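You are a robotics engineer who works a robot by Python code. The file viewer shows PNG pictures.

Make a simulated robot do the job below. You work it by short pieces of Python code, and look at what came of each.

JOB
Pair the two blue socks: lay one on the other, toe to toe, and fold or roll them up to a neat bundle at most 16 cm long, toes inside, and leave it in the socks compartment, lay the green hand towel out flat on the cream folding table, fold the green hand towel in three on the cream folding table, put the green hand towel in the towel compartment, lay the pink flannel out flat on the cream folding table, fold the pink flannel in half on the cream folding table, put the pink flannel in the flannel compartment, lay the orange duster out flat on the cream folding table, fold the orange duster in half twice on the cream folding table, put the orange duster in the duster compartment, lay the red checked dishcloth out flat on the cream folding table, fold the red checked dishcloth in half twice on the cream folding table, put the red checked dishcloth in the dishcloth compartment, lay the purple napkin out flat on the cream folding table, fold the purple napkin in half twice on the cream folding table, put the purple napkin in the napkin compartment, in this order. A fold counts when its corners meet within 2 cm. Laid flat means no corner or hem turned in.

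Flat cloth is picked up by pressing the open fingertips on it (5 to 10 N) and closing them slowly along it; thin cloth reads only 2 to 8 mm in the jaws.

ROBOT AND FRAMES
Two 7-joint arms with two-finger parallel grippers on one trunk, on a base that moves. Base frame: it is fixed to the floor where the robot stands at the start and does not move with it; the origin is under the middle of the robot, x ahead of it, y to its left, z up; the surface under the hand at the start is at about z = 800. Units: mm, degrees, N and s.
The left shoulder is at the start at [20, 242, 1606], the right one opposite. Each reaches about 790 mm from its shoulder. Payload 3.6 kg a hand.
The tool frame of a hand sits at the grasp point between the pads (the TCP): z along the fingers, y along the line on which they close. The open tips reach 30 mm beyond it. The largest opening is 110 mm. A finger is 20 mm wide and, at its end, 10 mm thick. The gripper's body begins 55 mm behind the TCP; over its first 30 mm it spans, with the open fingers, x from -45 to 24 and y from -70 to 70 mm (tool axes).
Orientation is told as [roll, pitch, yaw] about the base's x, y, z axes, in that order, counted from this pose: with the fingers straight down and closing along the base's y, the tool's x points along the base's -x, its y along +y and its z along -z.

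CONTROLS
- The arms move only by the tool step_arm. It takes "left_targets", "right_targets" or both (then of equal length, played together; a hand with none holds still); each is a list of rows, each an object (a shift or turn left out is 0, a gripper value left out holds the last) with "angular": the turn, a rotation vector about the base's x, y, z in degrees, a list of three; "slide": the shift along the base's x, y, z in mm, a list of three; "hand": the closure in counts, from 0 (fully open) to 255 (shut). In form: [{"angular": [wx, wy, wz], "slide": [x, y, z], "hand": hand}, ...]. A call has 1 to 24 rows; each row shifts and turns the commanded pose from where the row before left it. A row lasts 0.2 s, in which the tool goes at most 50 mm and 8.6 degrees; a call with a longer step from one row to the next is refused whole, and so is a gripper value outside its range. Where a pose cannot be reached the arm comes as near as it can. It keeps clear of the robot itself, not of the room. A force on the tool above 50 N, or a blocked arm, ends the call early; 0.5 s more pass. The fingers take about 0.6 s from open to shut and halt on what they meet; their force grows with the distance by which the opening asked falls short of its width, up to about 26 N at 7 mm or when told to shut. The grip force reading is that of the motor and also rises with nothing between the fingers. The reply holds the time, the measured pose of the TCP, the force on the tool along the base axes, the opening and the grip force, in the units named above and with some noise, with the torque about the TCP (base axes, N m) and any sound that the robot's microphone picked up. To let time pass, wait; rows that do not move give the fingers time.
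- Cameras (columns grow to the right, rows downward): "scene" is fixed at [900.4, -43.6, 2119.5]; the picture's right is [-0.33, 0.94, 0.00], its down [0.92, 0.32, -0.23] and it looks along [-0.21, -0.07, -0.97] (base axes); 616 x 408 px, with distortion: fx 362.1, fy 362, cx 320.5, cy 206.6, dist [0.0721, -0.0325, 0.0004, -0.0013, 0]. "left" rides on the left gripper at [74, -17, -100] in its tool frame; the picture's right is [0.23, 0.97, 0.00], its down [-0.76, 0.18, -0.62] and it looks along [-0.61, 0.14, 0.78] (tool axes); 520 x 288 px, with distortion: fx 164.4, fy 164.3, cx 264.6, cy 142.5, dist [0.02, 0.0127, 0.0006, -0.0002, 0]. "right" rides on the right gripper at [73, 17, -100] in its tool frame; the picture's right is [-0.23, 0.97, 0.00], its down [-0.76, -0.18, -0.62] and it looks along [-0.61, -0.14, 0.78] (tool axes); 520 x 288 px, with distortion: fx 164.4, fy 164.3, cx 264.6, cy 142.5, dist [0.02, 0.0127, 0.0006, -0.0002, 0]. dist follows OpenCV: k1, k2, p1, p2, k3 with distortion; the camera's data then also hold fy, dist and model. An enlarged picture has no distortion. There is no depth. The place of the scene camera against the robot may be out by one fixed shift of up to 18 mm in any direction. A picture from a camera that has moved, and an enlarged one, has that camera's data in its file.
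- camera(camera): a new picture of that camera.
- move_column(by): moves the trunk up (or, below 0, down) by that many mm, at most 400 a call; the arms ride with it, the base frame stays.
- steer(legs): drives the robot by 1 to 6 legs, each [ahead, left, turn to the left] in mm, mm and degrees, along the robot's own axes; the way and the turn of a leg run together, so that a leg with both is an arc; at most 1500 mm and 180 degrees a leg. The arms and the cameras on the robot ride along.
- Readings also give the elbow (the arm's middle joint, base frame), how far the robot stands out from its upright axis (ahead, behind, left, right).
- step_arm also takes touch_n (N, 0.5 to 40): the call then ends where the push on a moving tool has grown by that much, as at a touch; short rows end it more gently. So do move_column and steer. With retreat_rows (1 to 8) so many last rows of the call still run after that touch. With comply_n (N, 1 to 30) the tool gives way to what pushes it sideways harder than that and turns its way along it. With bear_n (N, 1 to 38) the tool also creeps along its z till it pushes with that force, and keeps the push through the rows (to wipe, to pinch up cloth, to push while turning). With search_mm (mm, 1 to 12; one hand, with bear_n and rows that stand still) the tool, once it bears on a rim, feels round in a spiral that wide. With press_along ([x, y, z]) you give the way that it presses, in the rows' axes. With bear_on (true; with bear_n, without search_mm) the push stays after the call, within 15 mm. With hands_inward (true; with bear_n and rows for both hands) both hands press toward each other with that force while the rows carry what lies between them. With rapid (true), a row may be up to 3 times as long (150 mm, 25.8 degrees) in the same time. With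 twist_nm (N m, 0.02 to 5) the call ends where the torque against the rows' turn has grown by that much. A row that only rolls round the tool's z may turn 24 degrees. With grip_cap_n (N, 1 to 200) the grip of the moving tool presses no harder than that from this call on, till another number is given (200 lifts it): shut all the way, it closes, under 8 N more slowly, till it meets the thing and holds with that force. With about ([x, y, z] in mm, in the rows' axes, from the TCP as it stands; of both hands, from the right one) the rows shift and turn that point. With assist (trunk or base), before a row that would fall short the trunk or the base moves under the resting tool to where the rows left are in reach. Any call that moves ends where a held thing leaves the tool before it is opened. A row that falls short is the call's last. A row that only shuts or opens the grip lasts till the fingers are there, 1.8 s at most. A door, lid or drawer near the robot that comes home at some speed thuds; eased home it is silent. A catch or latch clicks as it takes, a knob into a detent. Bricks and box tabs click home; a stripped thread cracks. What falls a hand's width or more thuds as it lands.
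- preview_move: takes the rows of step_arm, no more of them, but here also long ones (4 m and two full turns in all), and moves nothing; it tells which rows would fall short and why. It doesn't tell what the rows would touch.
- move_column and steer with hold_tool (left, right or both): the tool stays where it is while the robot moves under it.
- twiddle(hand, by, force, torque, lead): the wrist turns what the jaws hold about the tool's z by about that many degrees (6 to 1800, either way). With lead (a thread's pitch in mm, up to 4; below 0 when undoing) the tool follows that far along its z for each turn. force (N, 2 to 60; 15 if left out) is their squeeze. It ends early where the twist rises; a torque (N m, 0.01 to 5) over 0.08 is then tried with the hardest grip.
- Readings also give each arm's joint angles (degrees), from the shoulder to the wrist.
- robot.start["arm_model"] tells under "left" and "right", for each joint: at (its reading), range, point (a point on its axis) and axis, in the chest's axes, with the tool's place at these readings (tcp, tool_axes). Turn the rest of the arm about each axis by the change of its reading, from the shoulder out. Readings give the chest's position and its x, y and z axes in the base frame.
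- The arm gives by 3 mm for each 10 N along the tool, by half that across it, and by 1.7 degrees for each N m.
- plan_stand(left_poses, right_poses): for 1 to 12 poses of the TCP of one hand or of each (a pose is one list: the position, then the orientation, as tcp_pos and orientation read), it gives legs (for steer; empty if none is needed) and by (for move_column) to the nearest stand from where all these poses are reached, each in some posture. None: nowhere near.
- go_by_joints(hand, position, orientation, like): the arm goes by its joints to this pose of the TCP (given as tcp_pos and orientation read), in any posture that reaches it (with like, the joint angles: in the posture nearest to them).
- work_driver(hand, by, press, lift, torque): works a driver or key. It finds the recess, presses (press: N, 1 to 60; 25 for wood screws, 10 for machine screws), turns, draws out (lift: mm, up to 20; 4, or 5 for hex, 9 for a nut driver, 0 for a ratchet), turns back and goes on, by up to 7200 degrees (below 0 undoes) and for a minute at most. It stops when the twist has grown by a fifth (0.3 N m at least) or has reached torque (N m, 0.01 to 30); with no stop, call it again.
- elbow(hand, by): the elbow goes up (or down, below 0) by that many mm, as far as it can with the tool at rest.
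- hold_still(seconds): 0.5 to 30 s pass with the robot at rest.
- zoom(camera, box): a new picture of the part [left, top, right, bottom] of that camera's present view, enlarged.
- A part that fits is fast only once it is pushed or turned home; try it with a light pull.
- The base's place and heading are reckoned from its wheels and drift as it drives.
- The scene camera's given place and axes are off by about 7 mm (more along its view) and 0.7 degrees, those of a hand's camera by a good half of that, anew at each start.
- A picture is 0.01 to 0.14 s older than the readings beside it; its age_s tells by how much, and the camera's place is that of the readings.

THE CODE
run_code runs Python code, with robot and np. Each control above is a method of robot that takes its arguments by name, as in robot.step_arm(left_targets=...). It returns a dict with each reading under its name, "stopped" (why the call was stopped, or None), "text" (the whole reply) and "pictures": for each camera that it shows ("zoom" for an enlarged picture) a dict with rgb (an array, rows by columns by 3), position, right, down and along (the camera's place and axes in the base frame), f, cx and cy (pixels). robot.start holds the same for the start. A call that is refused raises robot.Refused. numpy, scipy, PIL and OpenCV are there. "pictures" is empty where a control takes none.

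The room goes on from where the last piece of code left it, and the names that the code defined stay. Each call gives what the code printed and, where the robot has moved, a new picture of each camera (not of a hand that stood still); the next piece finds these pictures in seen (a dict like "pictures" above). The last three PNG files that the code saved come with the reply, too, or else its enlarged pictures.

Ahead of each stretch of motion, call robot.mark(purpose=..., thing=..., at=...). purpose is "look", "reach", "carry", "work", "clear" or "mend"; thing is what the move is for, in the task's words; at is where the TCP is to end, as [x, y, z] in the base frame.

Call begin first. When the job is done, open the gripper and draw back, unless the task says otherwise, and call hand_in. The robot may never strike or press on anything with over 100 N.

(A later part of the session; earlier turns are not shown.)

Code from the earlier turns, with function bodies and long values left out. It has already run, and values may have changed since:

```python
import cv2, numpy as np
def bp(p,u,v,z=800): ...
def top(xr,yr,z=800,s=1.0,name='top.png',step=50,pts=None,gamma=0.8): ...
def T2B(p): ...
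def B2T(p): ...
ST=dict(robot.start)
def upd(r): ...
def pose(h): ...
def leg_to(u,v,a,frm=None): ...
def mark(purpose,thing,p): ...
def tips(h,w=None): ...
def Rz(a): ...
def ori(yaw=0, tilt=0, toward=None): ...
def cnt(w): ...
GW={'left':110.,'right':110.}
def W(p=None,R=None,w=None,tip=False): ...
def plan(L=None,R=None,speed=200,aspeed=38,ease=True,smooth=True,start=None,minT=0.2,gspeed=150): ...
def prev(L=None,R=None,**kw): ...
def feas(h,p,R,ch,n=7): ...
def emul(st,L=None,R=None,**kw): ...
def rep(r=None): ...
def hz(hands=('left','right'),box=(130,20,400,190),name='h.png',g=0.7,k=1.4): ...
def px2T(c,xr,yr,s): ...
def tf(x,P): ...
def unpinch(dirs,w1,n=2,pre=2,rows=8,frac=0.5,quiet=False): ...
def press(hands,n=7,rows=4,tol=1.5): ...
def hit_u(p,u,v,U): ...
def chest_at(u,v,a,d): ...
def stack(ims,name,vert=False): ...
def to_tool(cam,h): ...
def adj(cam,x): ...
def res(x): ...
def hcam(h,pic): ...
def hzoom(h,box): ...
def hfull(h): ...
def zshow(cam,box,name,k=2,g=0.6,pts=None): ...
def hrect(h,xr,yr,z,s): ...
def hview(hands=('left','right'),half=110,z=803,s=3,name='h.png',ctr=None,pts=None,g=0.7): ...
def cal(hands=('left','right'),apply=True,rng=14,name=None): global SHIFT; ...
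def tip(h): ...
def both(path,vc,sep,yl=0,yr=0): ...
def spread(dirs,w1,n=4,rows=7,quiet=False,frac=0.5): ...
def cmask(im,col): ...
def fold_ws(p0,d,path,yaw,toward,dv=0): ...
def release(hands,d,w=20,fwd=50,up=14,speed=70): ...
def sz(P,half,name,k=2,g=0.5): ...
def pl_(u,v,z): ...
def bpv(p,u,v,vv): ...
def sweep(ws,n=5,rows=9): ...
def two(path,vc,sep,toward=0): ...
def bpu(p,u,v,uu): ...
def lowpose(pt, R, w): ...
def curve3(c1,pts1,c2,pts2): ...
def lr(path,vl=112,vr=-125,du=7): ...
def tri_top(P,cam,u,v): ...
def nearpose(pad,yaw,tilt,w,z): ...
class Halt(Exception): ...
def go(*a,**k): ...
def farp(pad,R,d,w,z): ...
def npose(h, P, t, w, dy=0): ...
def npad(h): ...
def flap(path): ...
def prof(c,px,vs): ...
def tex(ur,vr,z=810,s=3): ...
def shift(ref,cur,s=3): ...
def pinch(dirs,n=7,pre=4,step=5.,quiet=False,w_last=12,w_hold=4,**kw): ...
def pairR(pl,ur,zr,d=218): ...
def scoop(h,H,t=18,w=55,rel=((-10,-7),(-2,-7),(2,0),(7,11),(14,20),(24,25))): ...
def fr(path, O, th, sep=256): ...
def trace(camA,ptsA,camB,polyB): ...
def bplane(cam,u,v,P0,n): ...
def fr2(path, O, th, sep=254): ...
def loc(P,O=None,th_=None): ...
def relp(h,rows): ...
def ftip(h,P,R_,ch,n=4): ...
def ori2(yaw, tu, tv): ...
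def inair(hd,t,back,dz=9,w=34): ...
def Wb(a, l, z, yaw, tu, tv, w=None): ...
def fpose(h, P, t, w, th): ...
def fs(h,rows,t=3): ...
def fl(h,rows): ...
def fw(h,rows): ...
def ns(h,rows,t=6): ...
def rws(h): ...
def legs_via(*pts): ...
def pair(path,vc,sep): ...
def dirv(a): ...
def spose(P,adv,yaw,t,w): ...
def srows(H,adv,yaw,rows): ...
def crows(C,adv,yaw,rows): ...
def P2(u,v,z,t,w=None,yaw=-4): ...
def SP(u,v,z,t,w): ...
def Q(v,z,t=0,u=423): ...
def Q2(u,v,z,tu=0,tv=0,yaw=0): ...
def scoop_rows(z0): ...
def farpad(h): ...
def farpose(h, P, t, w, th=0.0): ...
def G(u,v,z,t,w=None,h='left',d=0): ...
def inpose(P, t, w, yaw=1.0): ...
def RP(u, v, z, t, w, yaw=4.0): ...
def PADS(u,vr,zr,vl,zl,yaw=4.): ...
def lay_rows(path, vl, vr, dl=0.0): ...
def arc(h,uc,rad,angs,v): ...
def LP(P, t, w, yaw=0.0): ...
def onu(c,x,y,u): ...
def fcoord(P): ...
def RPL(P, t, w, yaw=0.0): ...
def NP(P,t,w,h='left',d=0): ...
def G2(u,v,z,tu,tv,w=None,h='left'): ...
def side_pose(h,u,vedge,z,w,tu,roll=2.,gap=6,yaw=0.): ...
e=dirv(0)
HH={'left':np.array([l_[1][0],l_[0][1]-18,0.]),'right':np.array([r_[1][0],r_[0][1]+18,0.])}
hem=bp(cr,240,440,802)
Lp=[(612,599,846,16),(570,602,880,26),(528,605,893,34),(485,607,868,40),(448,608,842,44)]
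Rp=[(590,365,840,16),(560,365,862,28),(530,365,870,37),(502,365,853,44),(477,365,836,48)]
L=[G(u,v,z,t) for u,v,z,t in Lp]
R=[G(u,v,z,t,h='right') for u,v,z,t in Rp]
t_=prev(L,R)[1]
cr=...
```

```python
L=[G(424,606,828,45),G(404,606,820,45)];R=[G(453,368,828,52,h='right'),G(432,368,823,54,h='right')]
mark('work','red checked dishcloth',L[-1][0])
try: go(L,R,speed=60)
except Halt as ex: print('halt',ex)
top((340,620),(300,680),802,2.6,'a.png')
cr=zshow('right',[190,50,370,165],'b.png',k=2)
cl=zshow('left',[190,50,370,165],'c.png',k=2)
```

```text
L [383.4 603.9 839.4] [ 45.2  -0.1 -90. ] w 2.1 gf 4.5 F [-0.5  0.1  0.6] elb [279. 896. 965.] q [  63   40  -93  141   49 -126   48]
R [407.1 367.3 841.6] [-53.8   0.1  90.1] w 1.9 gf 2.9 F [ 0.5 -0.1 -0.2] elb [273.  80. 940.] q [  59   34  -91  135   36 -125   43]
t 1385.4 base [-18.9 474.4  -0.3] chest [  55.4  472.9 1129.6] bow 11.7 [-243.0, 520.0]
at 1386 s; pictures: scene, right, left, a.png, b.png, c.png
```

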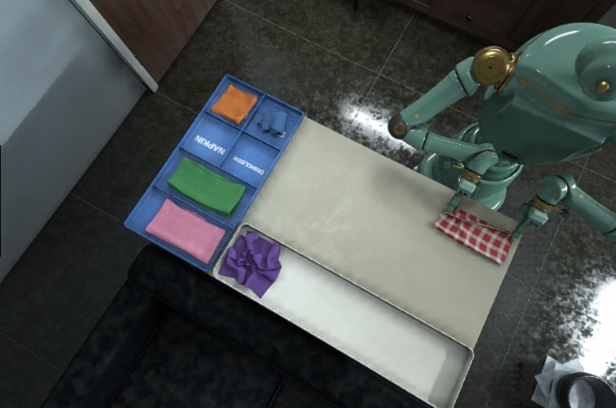

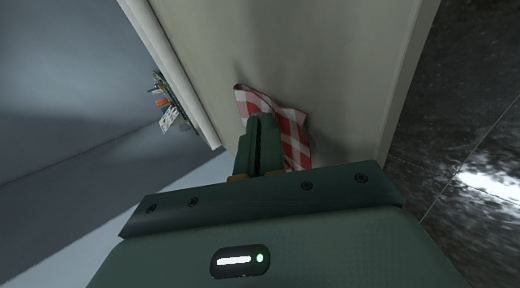

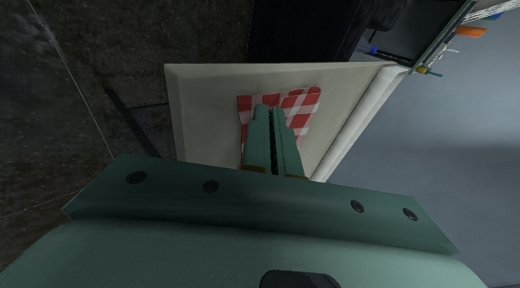

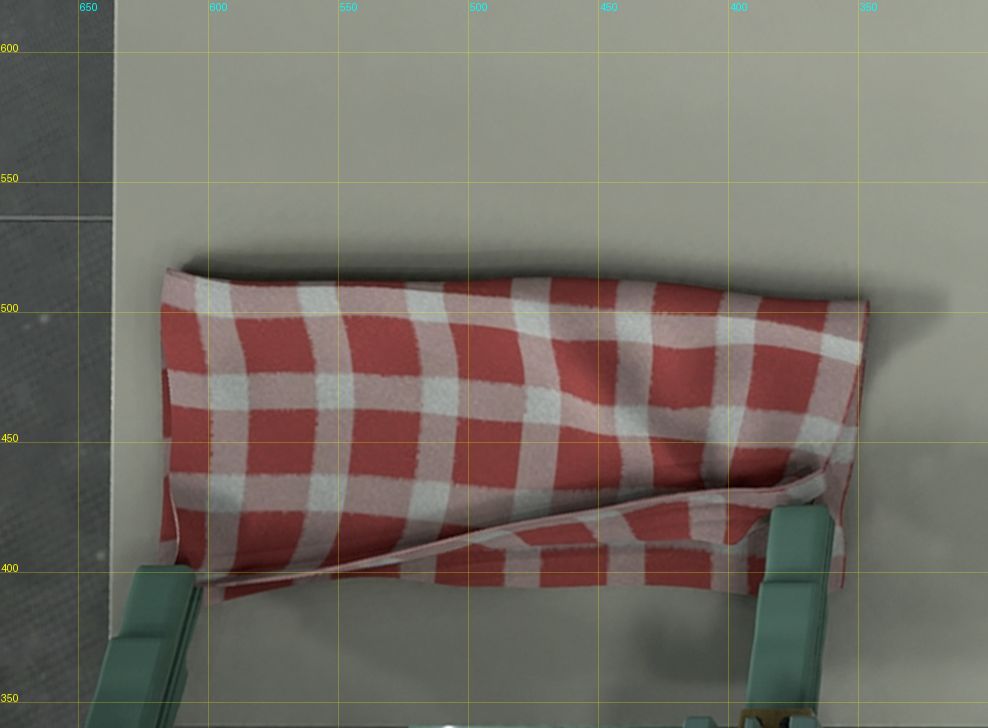

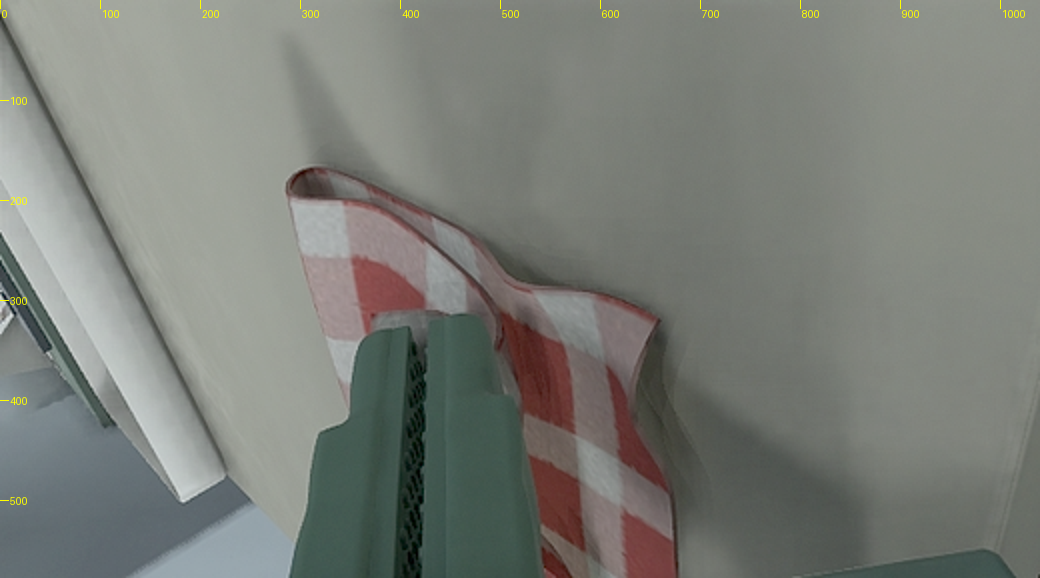

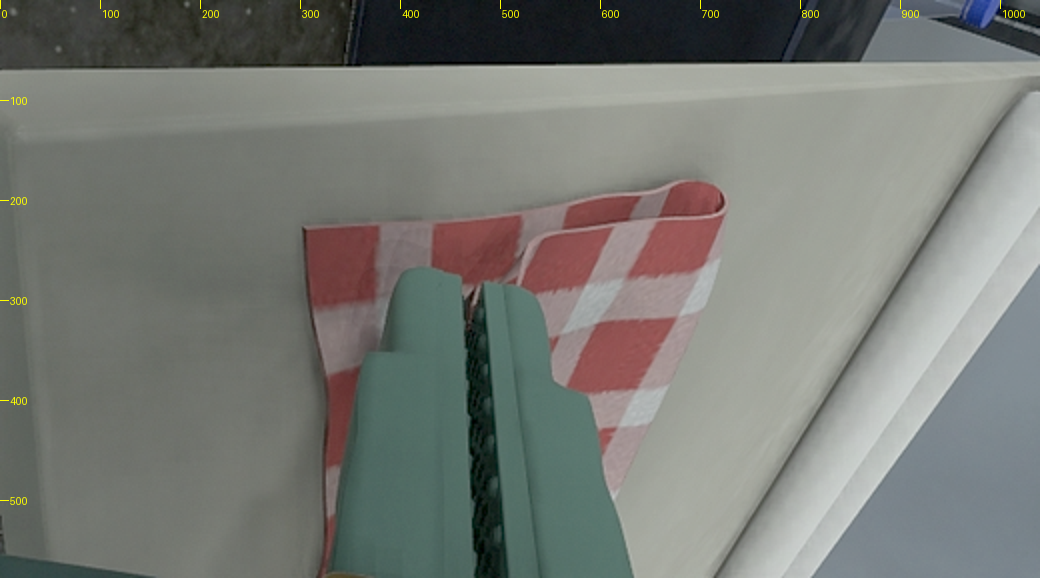

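```python
R=[G(443,369,826,54,h='right'),G(456,369,824,54,h='right')]
L=[G(404,604,820,45),G(405,604,820,45)]
mark('work','red checked dishcloth',R[-1][0])
try: go(L,R,speed=45)
except Halt as ex: print('halt',ex)
top((340,620),(300,680),802,2.6,'a.png')
cr=zshow('right',[190,50,370,165],'b.png',k=2)
```

```text
L [384.6 605.5 841.8] [ 45.1  -0.1 -90.1] w 2.1 gf 4.6 F [ 0.4 -0.1  0.3] elb [278. 894. 964.] q [  64   40  -93  141   50 -126   48]
R [431.7 368.2 841.3] [-53.8   0.1  90.1] w 1.9 gf 3.1 F [0.7 1.4 0. ] elb [283.  78. 948.] q [  62   34  -90  132   36 -120   40]
t 1386.9 base [-19.  474.4  -0.3] chest [  55.5  473.  1129.6] bow 11.7 [-243.0, 520.0]
at 1387 s; pictures: scene, right, a.png, b.png
```

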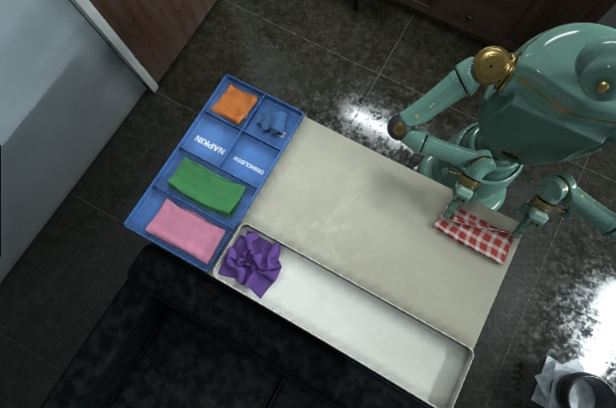

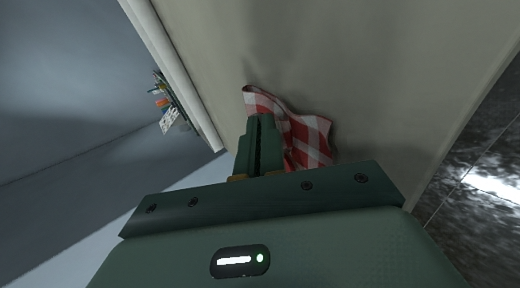

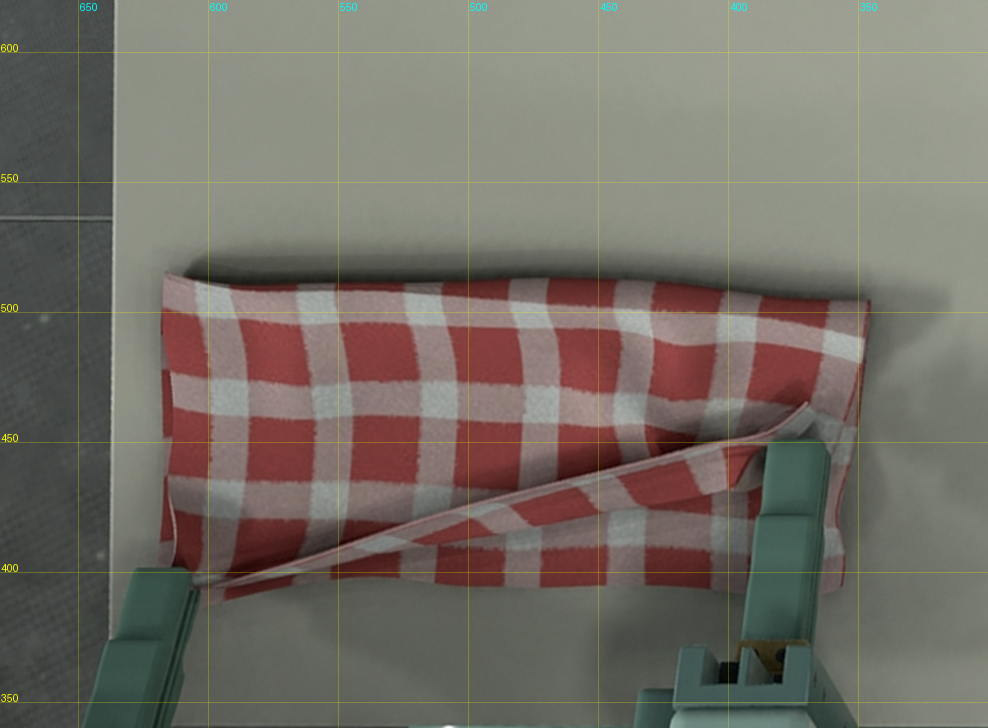

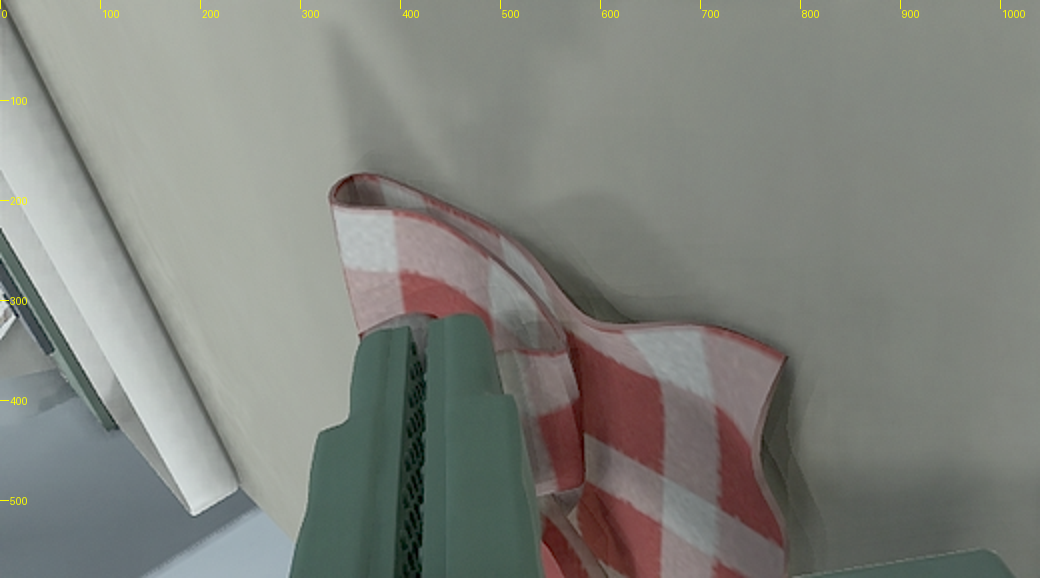

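```python
Lp=[(450,603,862,40),(515,602,912,26),(570,601,897,16),(603,600,872,12)]
Rp=[(480,368,862,46),(512,366,900,28),(555,365,884,16),(578,365,866,12)]
L=[G(u,v,z,t) for u,v,z,t in Lp];R=[G(u,v,z,t,h='right') for u,v,z,t in Rp]
print([np.linalg.norm(np.array(a[:3])-b[:3]).round(1) for a,b in zip(Lp,Rp)],prev(L,R)[1][:100])
mark('mend','red checked dishcloth',L[-1][0])
try: go(L,R,speed=110)
except Halt as ex: print('halt',ex)
top((340,680),(300,680),802,2.4,'a.png')
cr=zshow('right',[190,20,450,185],'b.png',k=2)
cl=zshow('left',[90,10,350,175],'c.png',k=2)
```

```text
[np.float64(236.9), np.float64(236.3), np.float64(236.8), np.float64(236.4)] every row is in reach
L [595.8 600.8 900.8] [ 11.8   0.3 -90.1] w 2.1 gf 4.8 F [ 0.4  1.3 -0.6] elb [ 362.  809. 1047.] q [  84   23  -70   80   99 -114   -1]
R [572.2 363.9 895.5] [-12.6   0.2  90. ] w 1.9 gf 3.0 F [-0.4  0.  -1. ] elb [ 357.  141. 1027.] q [  80   22  -66   86   98 -119    6]
t 1390.0 base [-19.  474.4  -0.3] chest [  55.3  474.6 1130.7] bow 11.7 [-243.0, 520.0]
at 1390 s; pictures: scene, right, left, a.png, b.png, c.png
```

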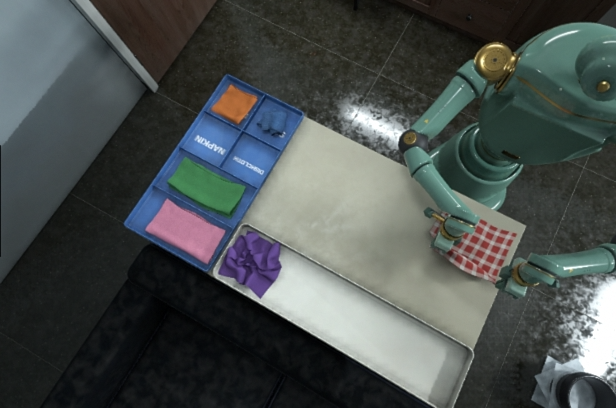

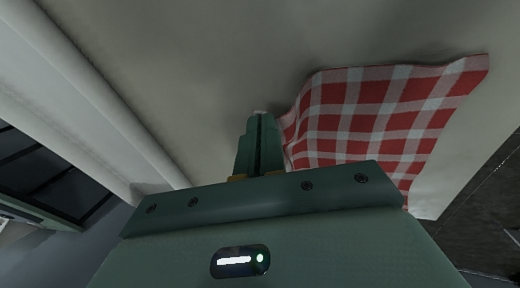

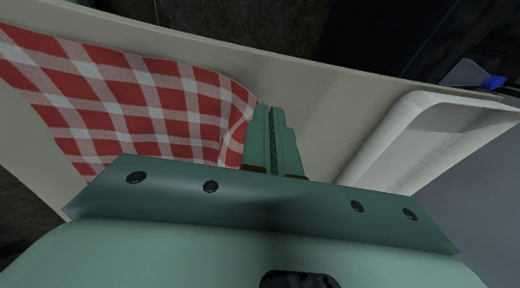

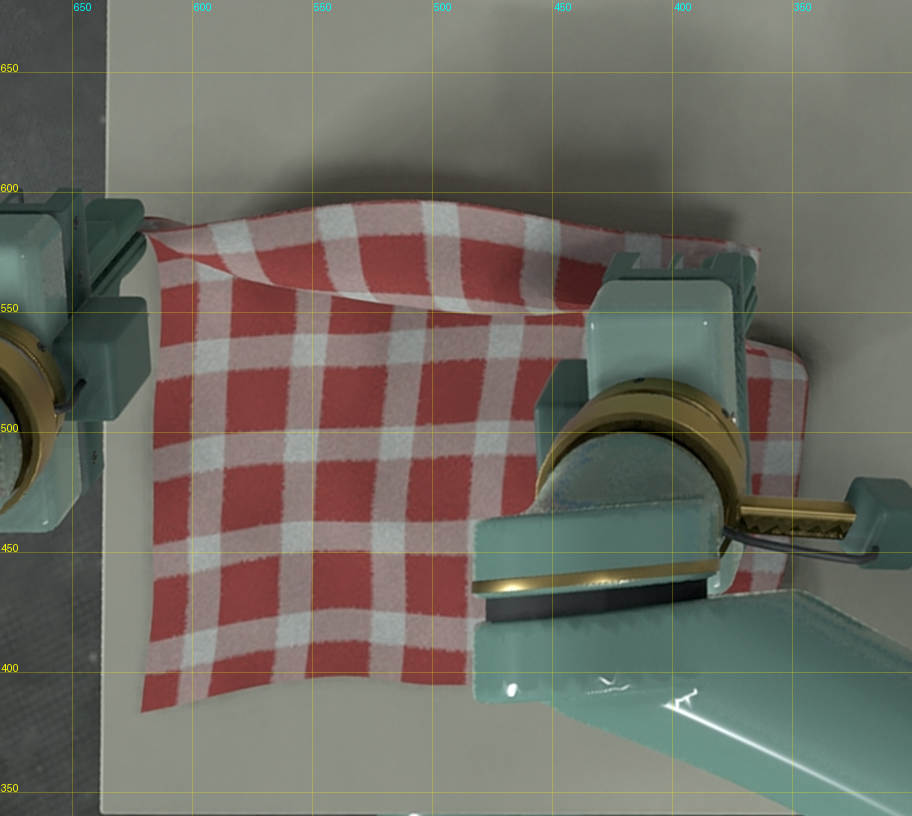

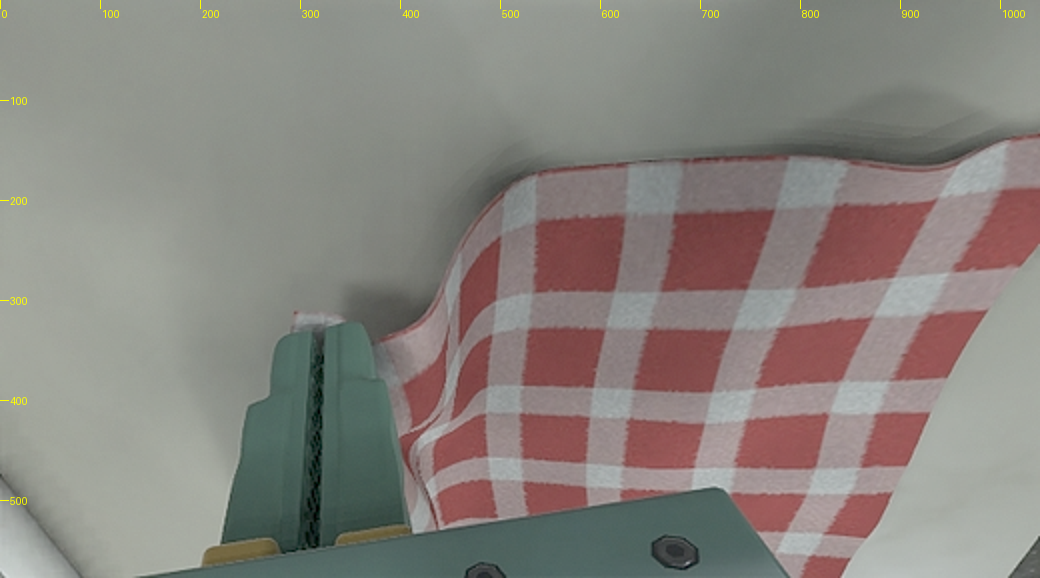

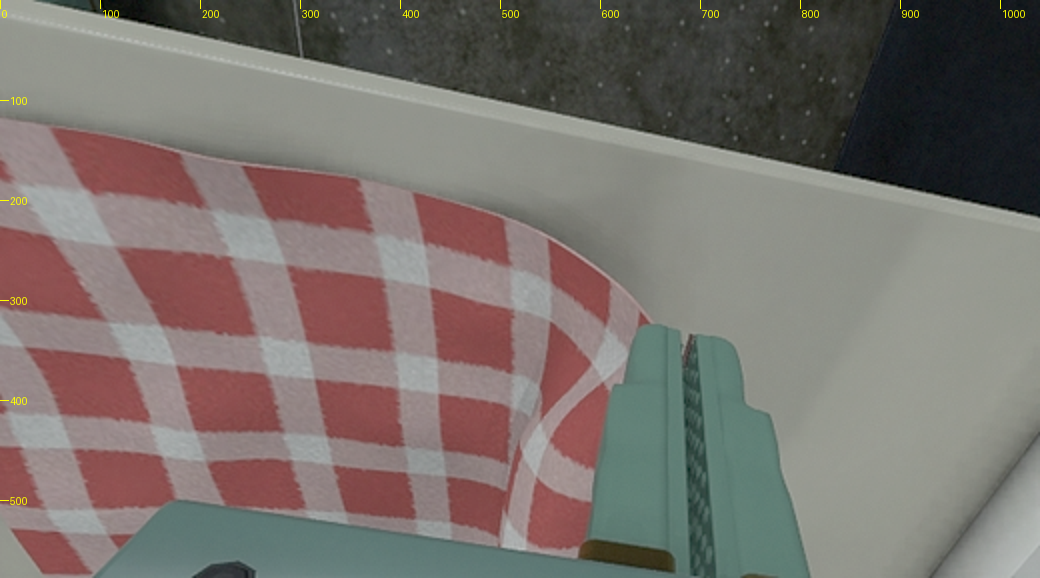

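```python
Lp=[(565,601,878,24),(528,602,887,33),(485,603,865,40),(448,603,840,44),(424,603,827,45),(412,603,821,45)]
Rp=[(553,366,860,26),(531,367,862,36),(507,368,848,44),(485,369,834,49),(472,370,826,52),(464,371,823,54)]
L=[G(u,v,z,t) for u,v,z,t in Lp];R=[G(u,v,z,t,h='right') for u,v,z,t in Rp]
print([np.linalg.norm(np.array(a[:3])-b[:3]).round(1) for a,b in zip(Lp,Rp)],prev(L,R)[1][:100])
mark('work','red checked dishcloth',L[-1][0])
try: go(L,R,speed=90)
except Halt as ex: print('halt',ex)
top((340,620),(300,680),802,2.6,'a.png')
cr=zshow('right',[190,50,370,165],'b.png',k=2)
cl=zshow('left',[190,50,370,165],'c.png',k=2)
```

```text
[np.float64(236.0), np.float64(236.3), np.float64(236.6), np.float64(237.0), np.float64(237.9), np.float64(237.8)] every row is in reach
L [391.7 601.9 842.2] [ 44.9   0.  -90.1] w 2.1 gf 4.4 F [1.  0.4 0. ] elb [269. 888. 952.] q [  60   40  -88  140   49 -125   43]
R [439.5 373.4 842.1] [-53.6   0.   89.9] w 1.9 gf 3.1 F [-0.5 -1.   0.8] elb [269.  88. 933.] q [  57   33  -84  130   34 -118   35]
t 1393.4 base [-18.9 474.4  -0.3] chest [  55.1  474.8 1130.7] bow 11.7 [-243.0, 520.0]
at 1394 s; pictures: scene, right, left, a.png, b.png, c.png
```

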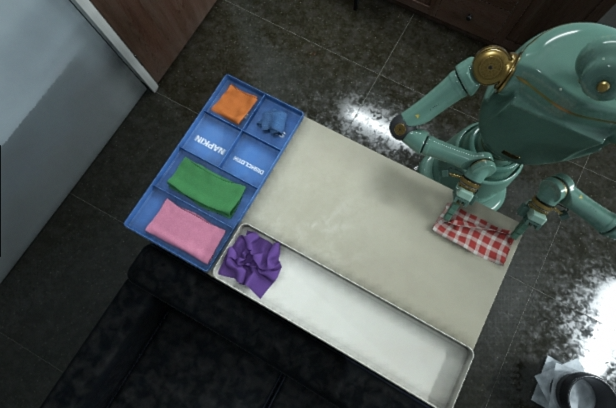

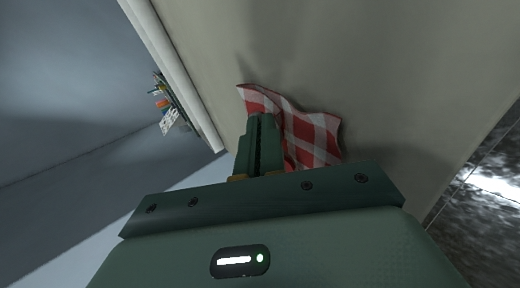

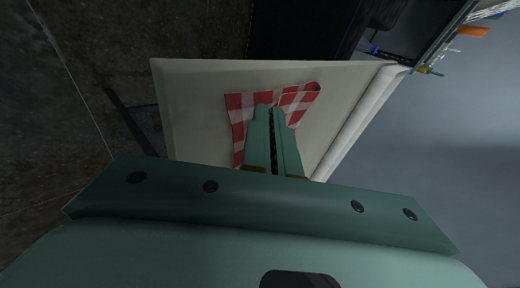

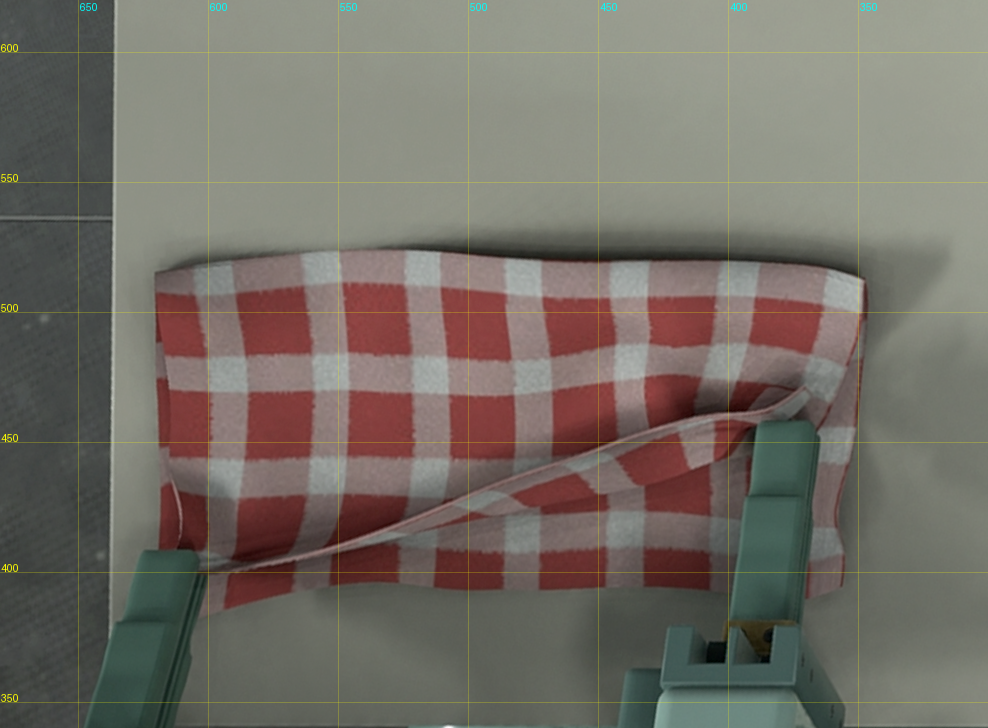

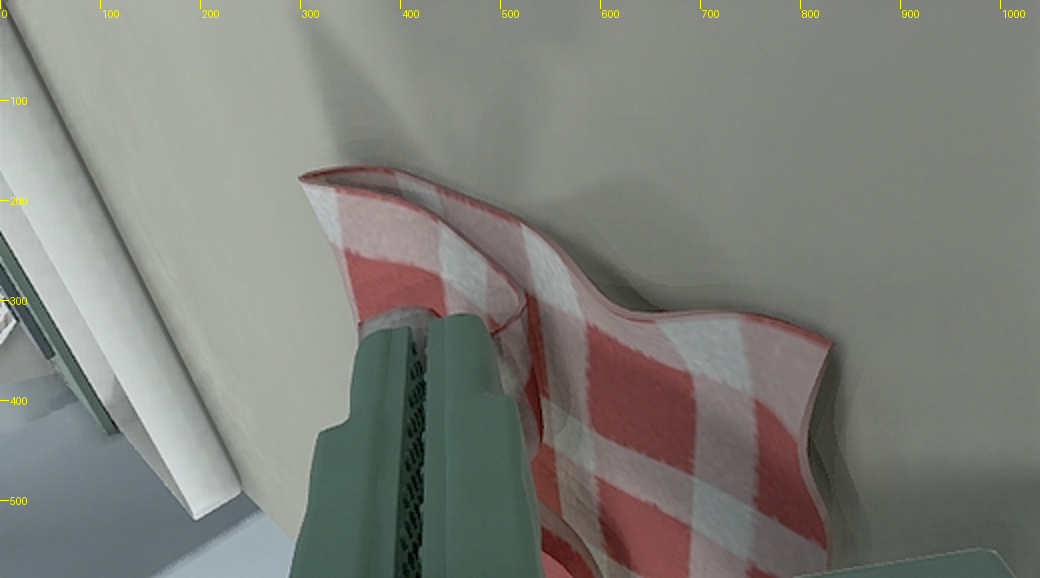

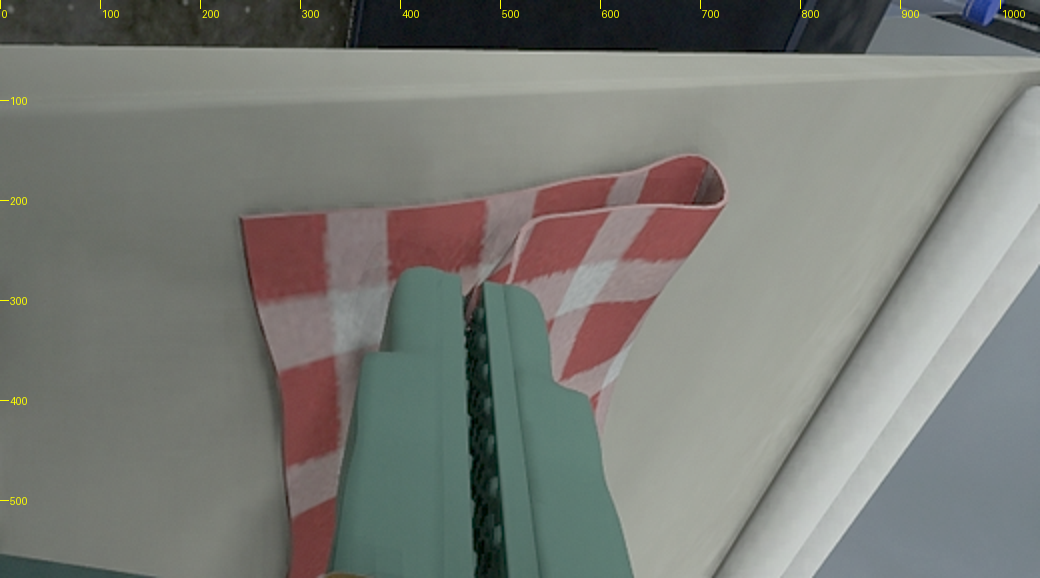

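```python
PL=tip('left');PR=tip('right');print(PL,PR)
L=[farpose('left',PL+[a,c_,b],t,w) for a,c_,b,t,w in ((-3,2,0,38,8),(-4,3,2,26,20),(-4,3,5,15,38),(-4,3,10,10,46))]
R=[farpose('right',PR+[a,c_,b],t,w) for a,c_,b,t,w in ((1,-2,1,44,8),(0,-3,2,30,20),(-2,-4,4,15,42),(-4,-5,5,9,60))]
print(prev(L,R)[1][:200])
mark('clear','red checked dishcloth',L[-1][0])
try: go(L,R,speed=45)
except Halt as ex: print('halt',ex)
top((340,620),(300,680),802,2.6,'a.png')
cr=zshow('right',[170,40,370,165],'b.png',k=2)
cl=zshow('left',[190,50,370,165],'c.png',k=2)
```

```text
[412.9 601.9 820.9] [463.6 373.4 824.3]
every row is in reach
L [380.  604.9 856.4] [ 10.   -0.2 -90.1] w 46.0 gf 0.0 F [ 0.   0.6 -0.3] elb [ 305.  889. 1003.] q [  72   39  -76  131  101 -124   38]
R [425.1 368.1 852.5] [-9.3 -0.4 89.9] w 59.9 gf 0.1 F [-0.1  0.3  0.6] elb [313.  95. 981.] q [  68   31  -70  118  102 -128   33]
t 1395.6 base [-19.  474.4  -0.3] chest [  55.1  474.6 1130.7] bow 11.7 [-243.0, 520.0]
at 1396 s; pictures: scene, right, left, a.png, b.png, c.png
```

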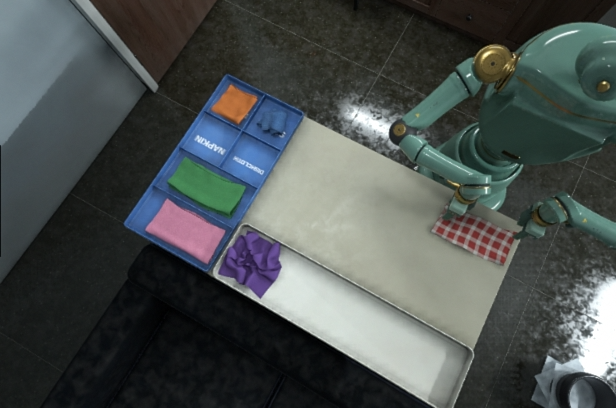

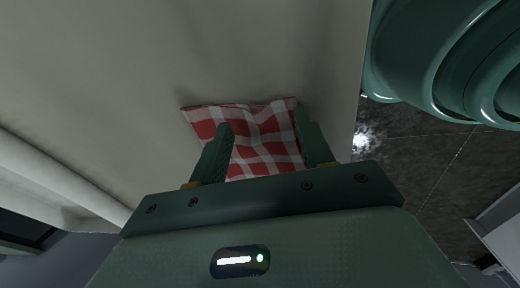

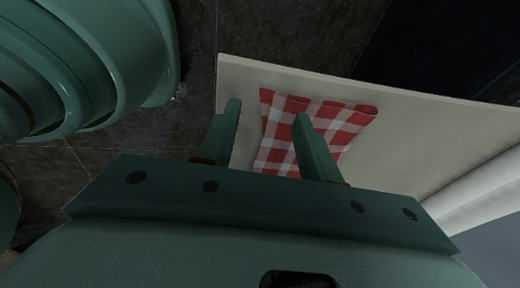

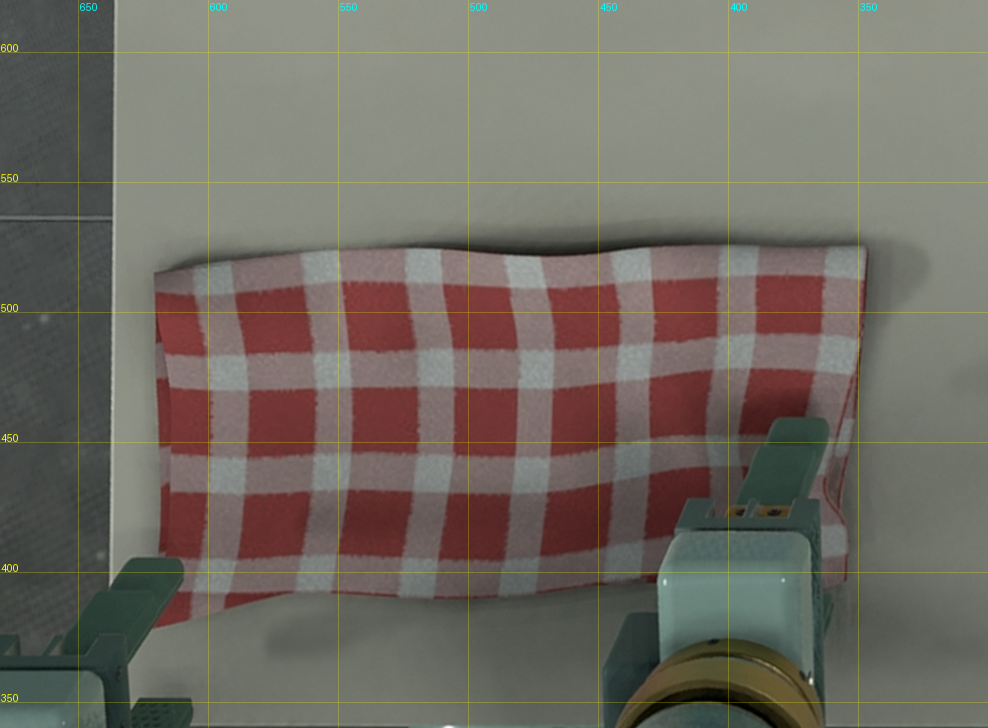

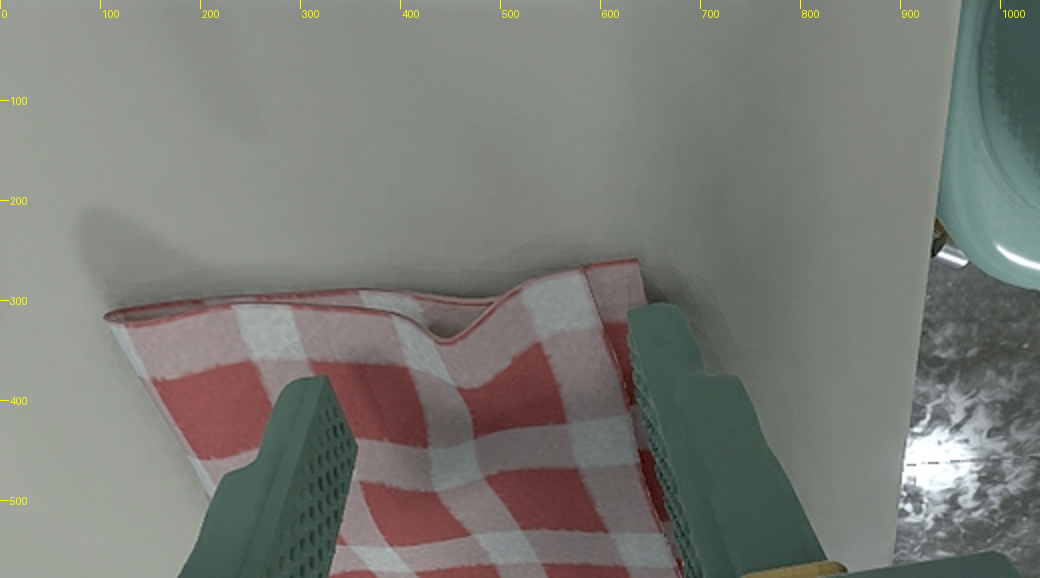

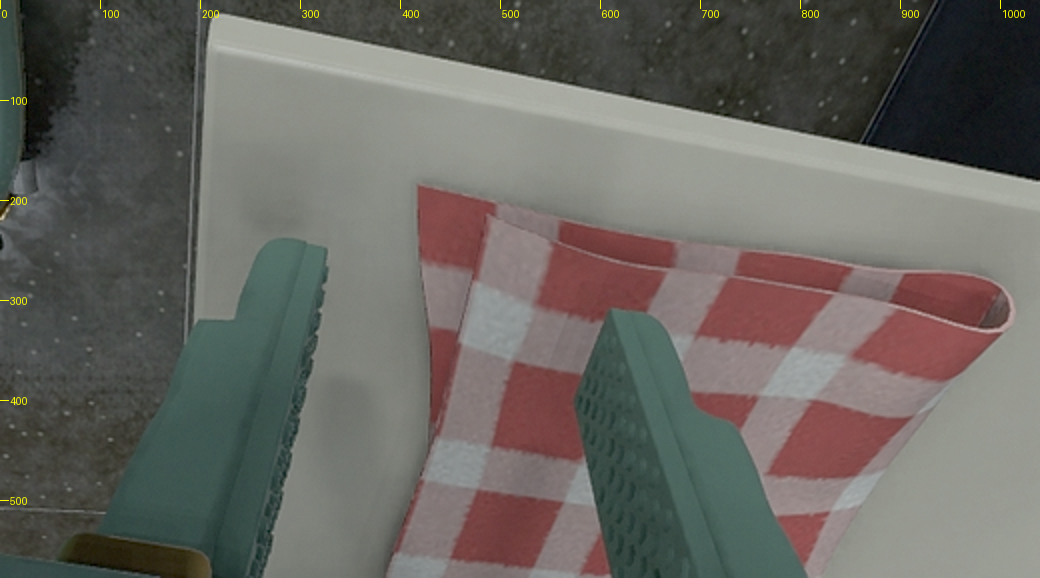

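```python
print('R',bp(cr,638,259,804).round(1),bp(cr,583,268,809).round(1),'spine',bp(cr,105,316,812).round(1))
print('L',bp(cl,417,184,802).round(1),bp(cl,487,213,806).round(1),'spine',bp(cl,1013,305,812).round(1),'edge',bp(cl,700,250,802).round(1),bp(cl,700,275,806).round(1))
print('table',bp(cl,215,45,801).round(1),bp(cl,700,140,801).round(1),bp(cl,200,250,801).round(1))
```

```text
R [399.2 354.  804. ] [409.5 351.8 809. ] spine [516.8 344.5 812. ]
L [379.2 620.8 802. ] [392.  619.2 806. ] spine [510.  619.4 812. ] edge [439.  616.8 802. ] [438.8 613.3 806. ]
table [343.4 637.1 801. ] [429.8 637.1 801. ] [342.7 602.1 801. ]
at 1396 s; pictures: none, as the robot has not moved
```

```python
print('ridge',[bp(cr,447,342,z).round(1) for z in (812,820,828)])
pl,pr=tip('left'),tip('right')
L=[W([410,598,850],ori(-90,4,0),50,tip=True),W([474,578,842],ori(-90,3,180),56,tip=True),W([476,577,812],ori(-90,5,180),56,tip=True),W([472,577,805],ori(-90,0,0),56,tip=True)]
R=[W([440,370,846],ori(90,4,0),58,tip=True),W([468,372,840],ori(90,3,180),58,tip=True),W([470,372,812],ori(90,6,180),58,tip=True),W([469,372,805],ori(90,0,0),58,tip=True)]
print(prev(L,R)[1][:200])
mark('work','red checked dishcloth',[472,577,833])
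go(L,R,speed=70,quiet=True)
r=press(['left','right'],n=3,rows=2);rep(r)
top((340,620),(300,680),802,2.6,'a.png')
cr=zshow('right',[170,30,400,165],'b.png',k=2)
cl=zshow('left',[150,10,400,150],'c.png',k=2)
```

```text
ridge [array([440.2, 362.4, 812. ]), array([437.2, 358. , 820. ]), array([434.2, 353.7, 828. ])]
every row is in reach
L [473.1 577.  832.1] [  0.    0.1 -89.9] w 55.2 gf 0.2 F [-0.7  0.5  3.2] elb [336. 831. 995.] q [  73   27  -72   99  107 -122   19]
R [468.5 371.8 832.8] [ 0.3  0.2 90. ] w 57.9 gf 0.1 F [-0.3 -0.2  3.5] elb [327. 124. 977.] q [  69   25  -67   99  108 -128   21]
t 1400.1 base [-19.  474.4  -0.3] chest [  54.9  474.6 1130.5] bow 11.7 [-243.0, 520.0]
at 1400 s; pictures: scene, right, left, a.png, b.png, c.png
```

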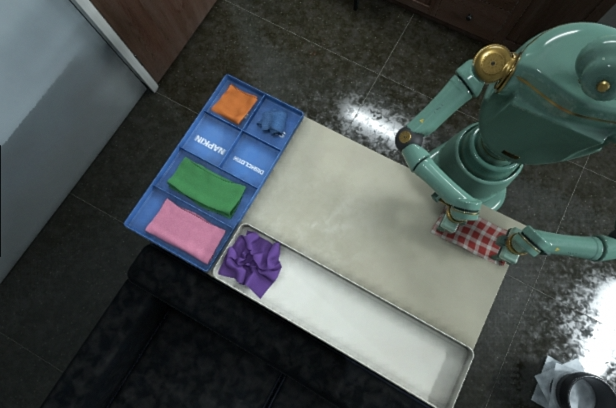

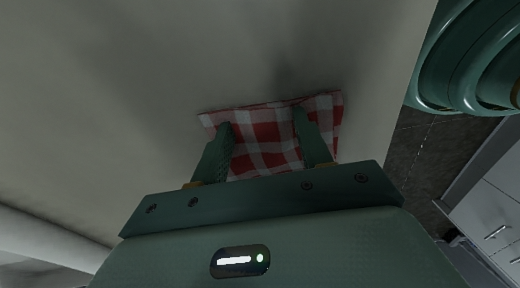

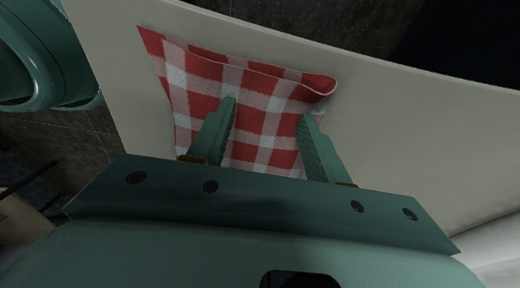

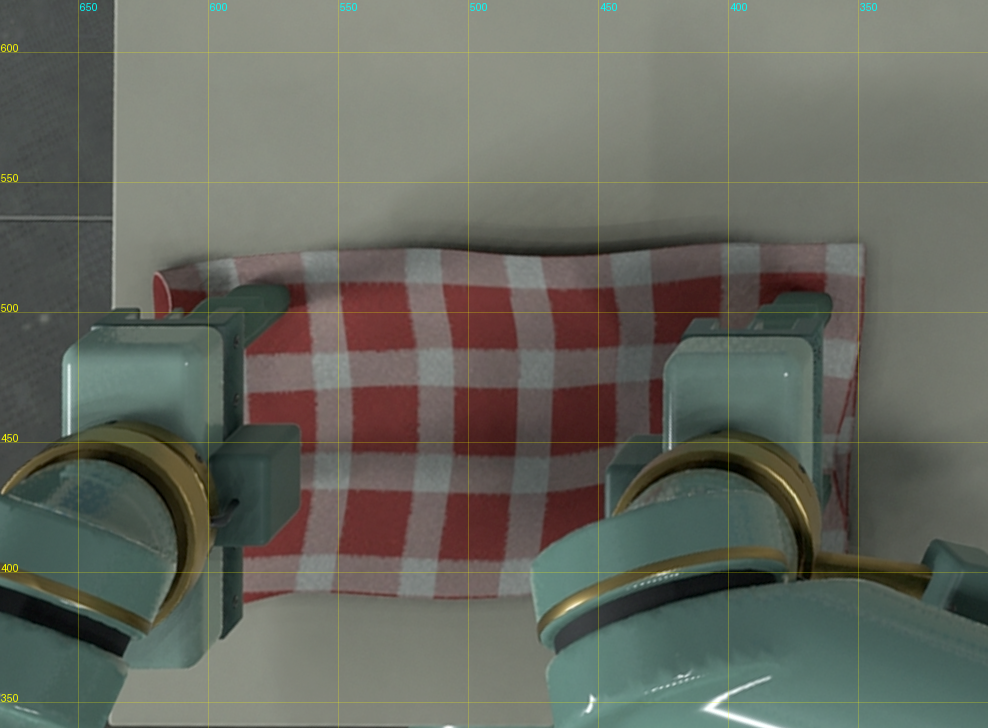

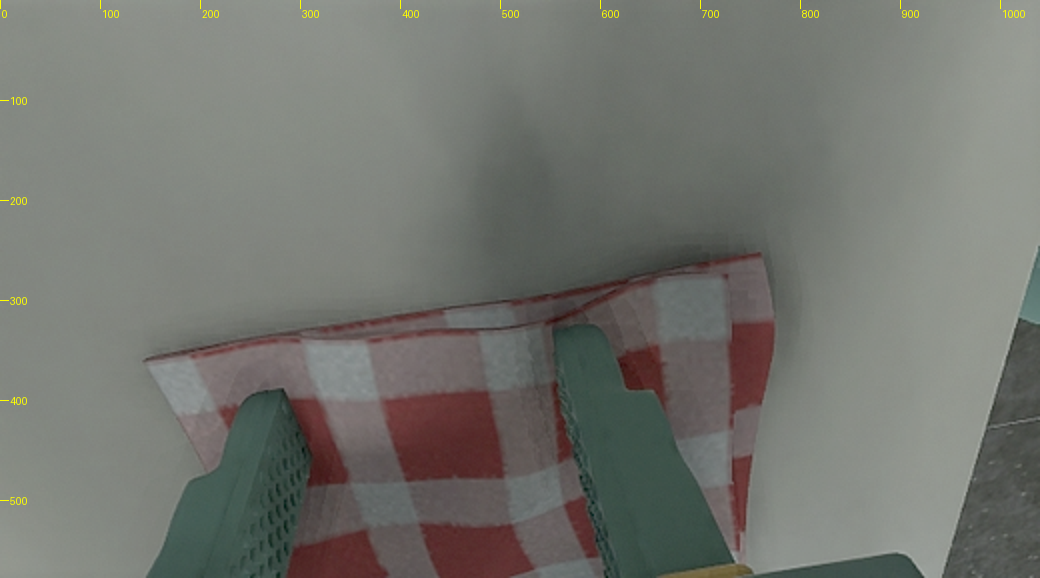

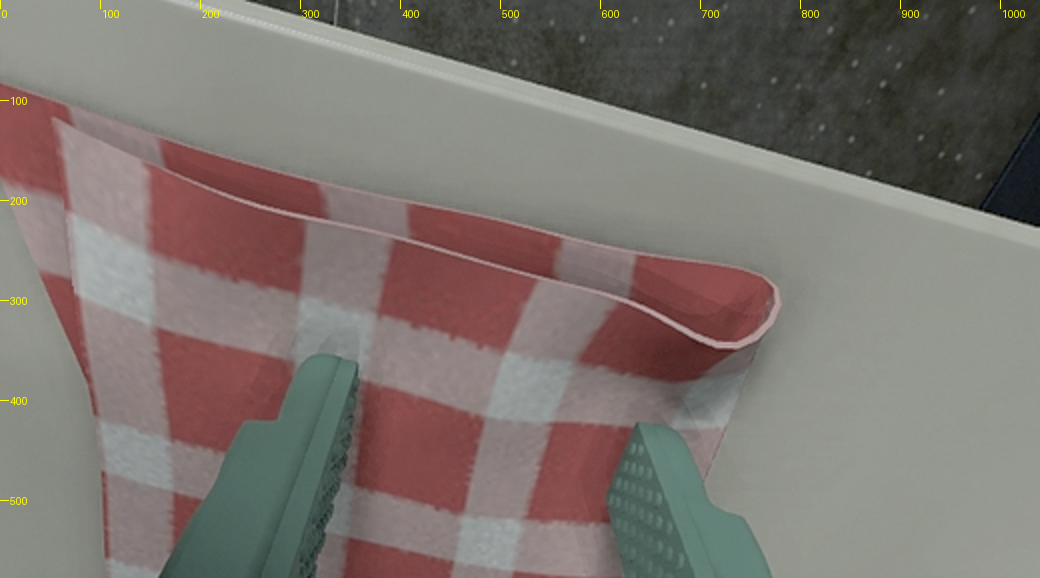

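```python
edge=bp(cl,500,82,801)[1];ev=bp(cl,250,168,802)[1];sh=edge+26-ev;print(edge,ev,sh)
N=5
sl=[float(x) for x in T2B(np.array([8,sh,0])/N)];sr=[float(x) for x in T2B(np.array([-6,sh,0])/N)]
mark('work','red checked dishcloth',pose('left')[0]+[8,sh,0])
r=upd(robot.step_arm(left_targets=[{'slide':sl}]*N,right_targets=[{'slide':sr}]*N,bear_n=3));rep(r)
cl=zshow('left',[120,0,380,145],'c.png',k=2.2)
top((340,600),(320,720),802,2.4,'a.png');
st=(-150,335,0,480)
for t in (60,70,78):
    print(t,emul(st,[P2(450,680,858,35,50,yaw=0),LP([450,680,785],t,50),LP([450,640,775],t,50),LP([450,642,803],t,4),P2(450,615,840,t-15,0,0),P2(450,580,868,25,0,0),P2(450,535,890,0,0,0),P2(450,490,860,-25,0,0),P2(450,425,820,-50,0,0)]))
```

```text
638.4713564503694 618.1612022190005 46.31015423136887
L [479.1 622.4 832.4] [  0.    0.  -89.9] w 55.2 gf 0.0 F [-0.4 -0.5  3.4] elb [320. 860. 996.] q [  72   33  -69  101  107 -120   13]
R [463.  417.4 832.2] [ 0.3  0.3 89.9] w 57.9 gf 0.0 F [ 0.4 -0.6  3.7] elb [341. 160. 981.] q [  71   18  -70   96  107 -127   25]
t 1401.6 base [-19.  474.4  -0.3] chest [  55.1  474.5 1130.4] bow 11.7 [-243.0, 520.0]
60 left hand would fall short: row 8, 17 (row 8: the arm is stretched; short by 7.0 mm and 2.0 degrees; the last pose is in reach wit
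70 left hand would fall short: row 9, 10, 18, 19 (row 9: the arm is stretched; short by 31.0 mm and 13.0 degrees; the last pose is in
78 left hand would fall short: row 9, 10, 11, 19, 20 (row 9: the arm is stretched; short by 30.0 mm and 15.0 degrees; the last pose i
at 1402 s; pictures: scene, right, left, c.png, a.png
```

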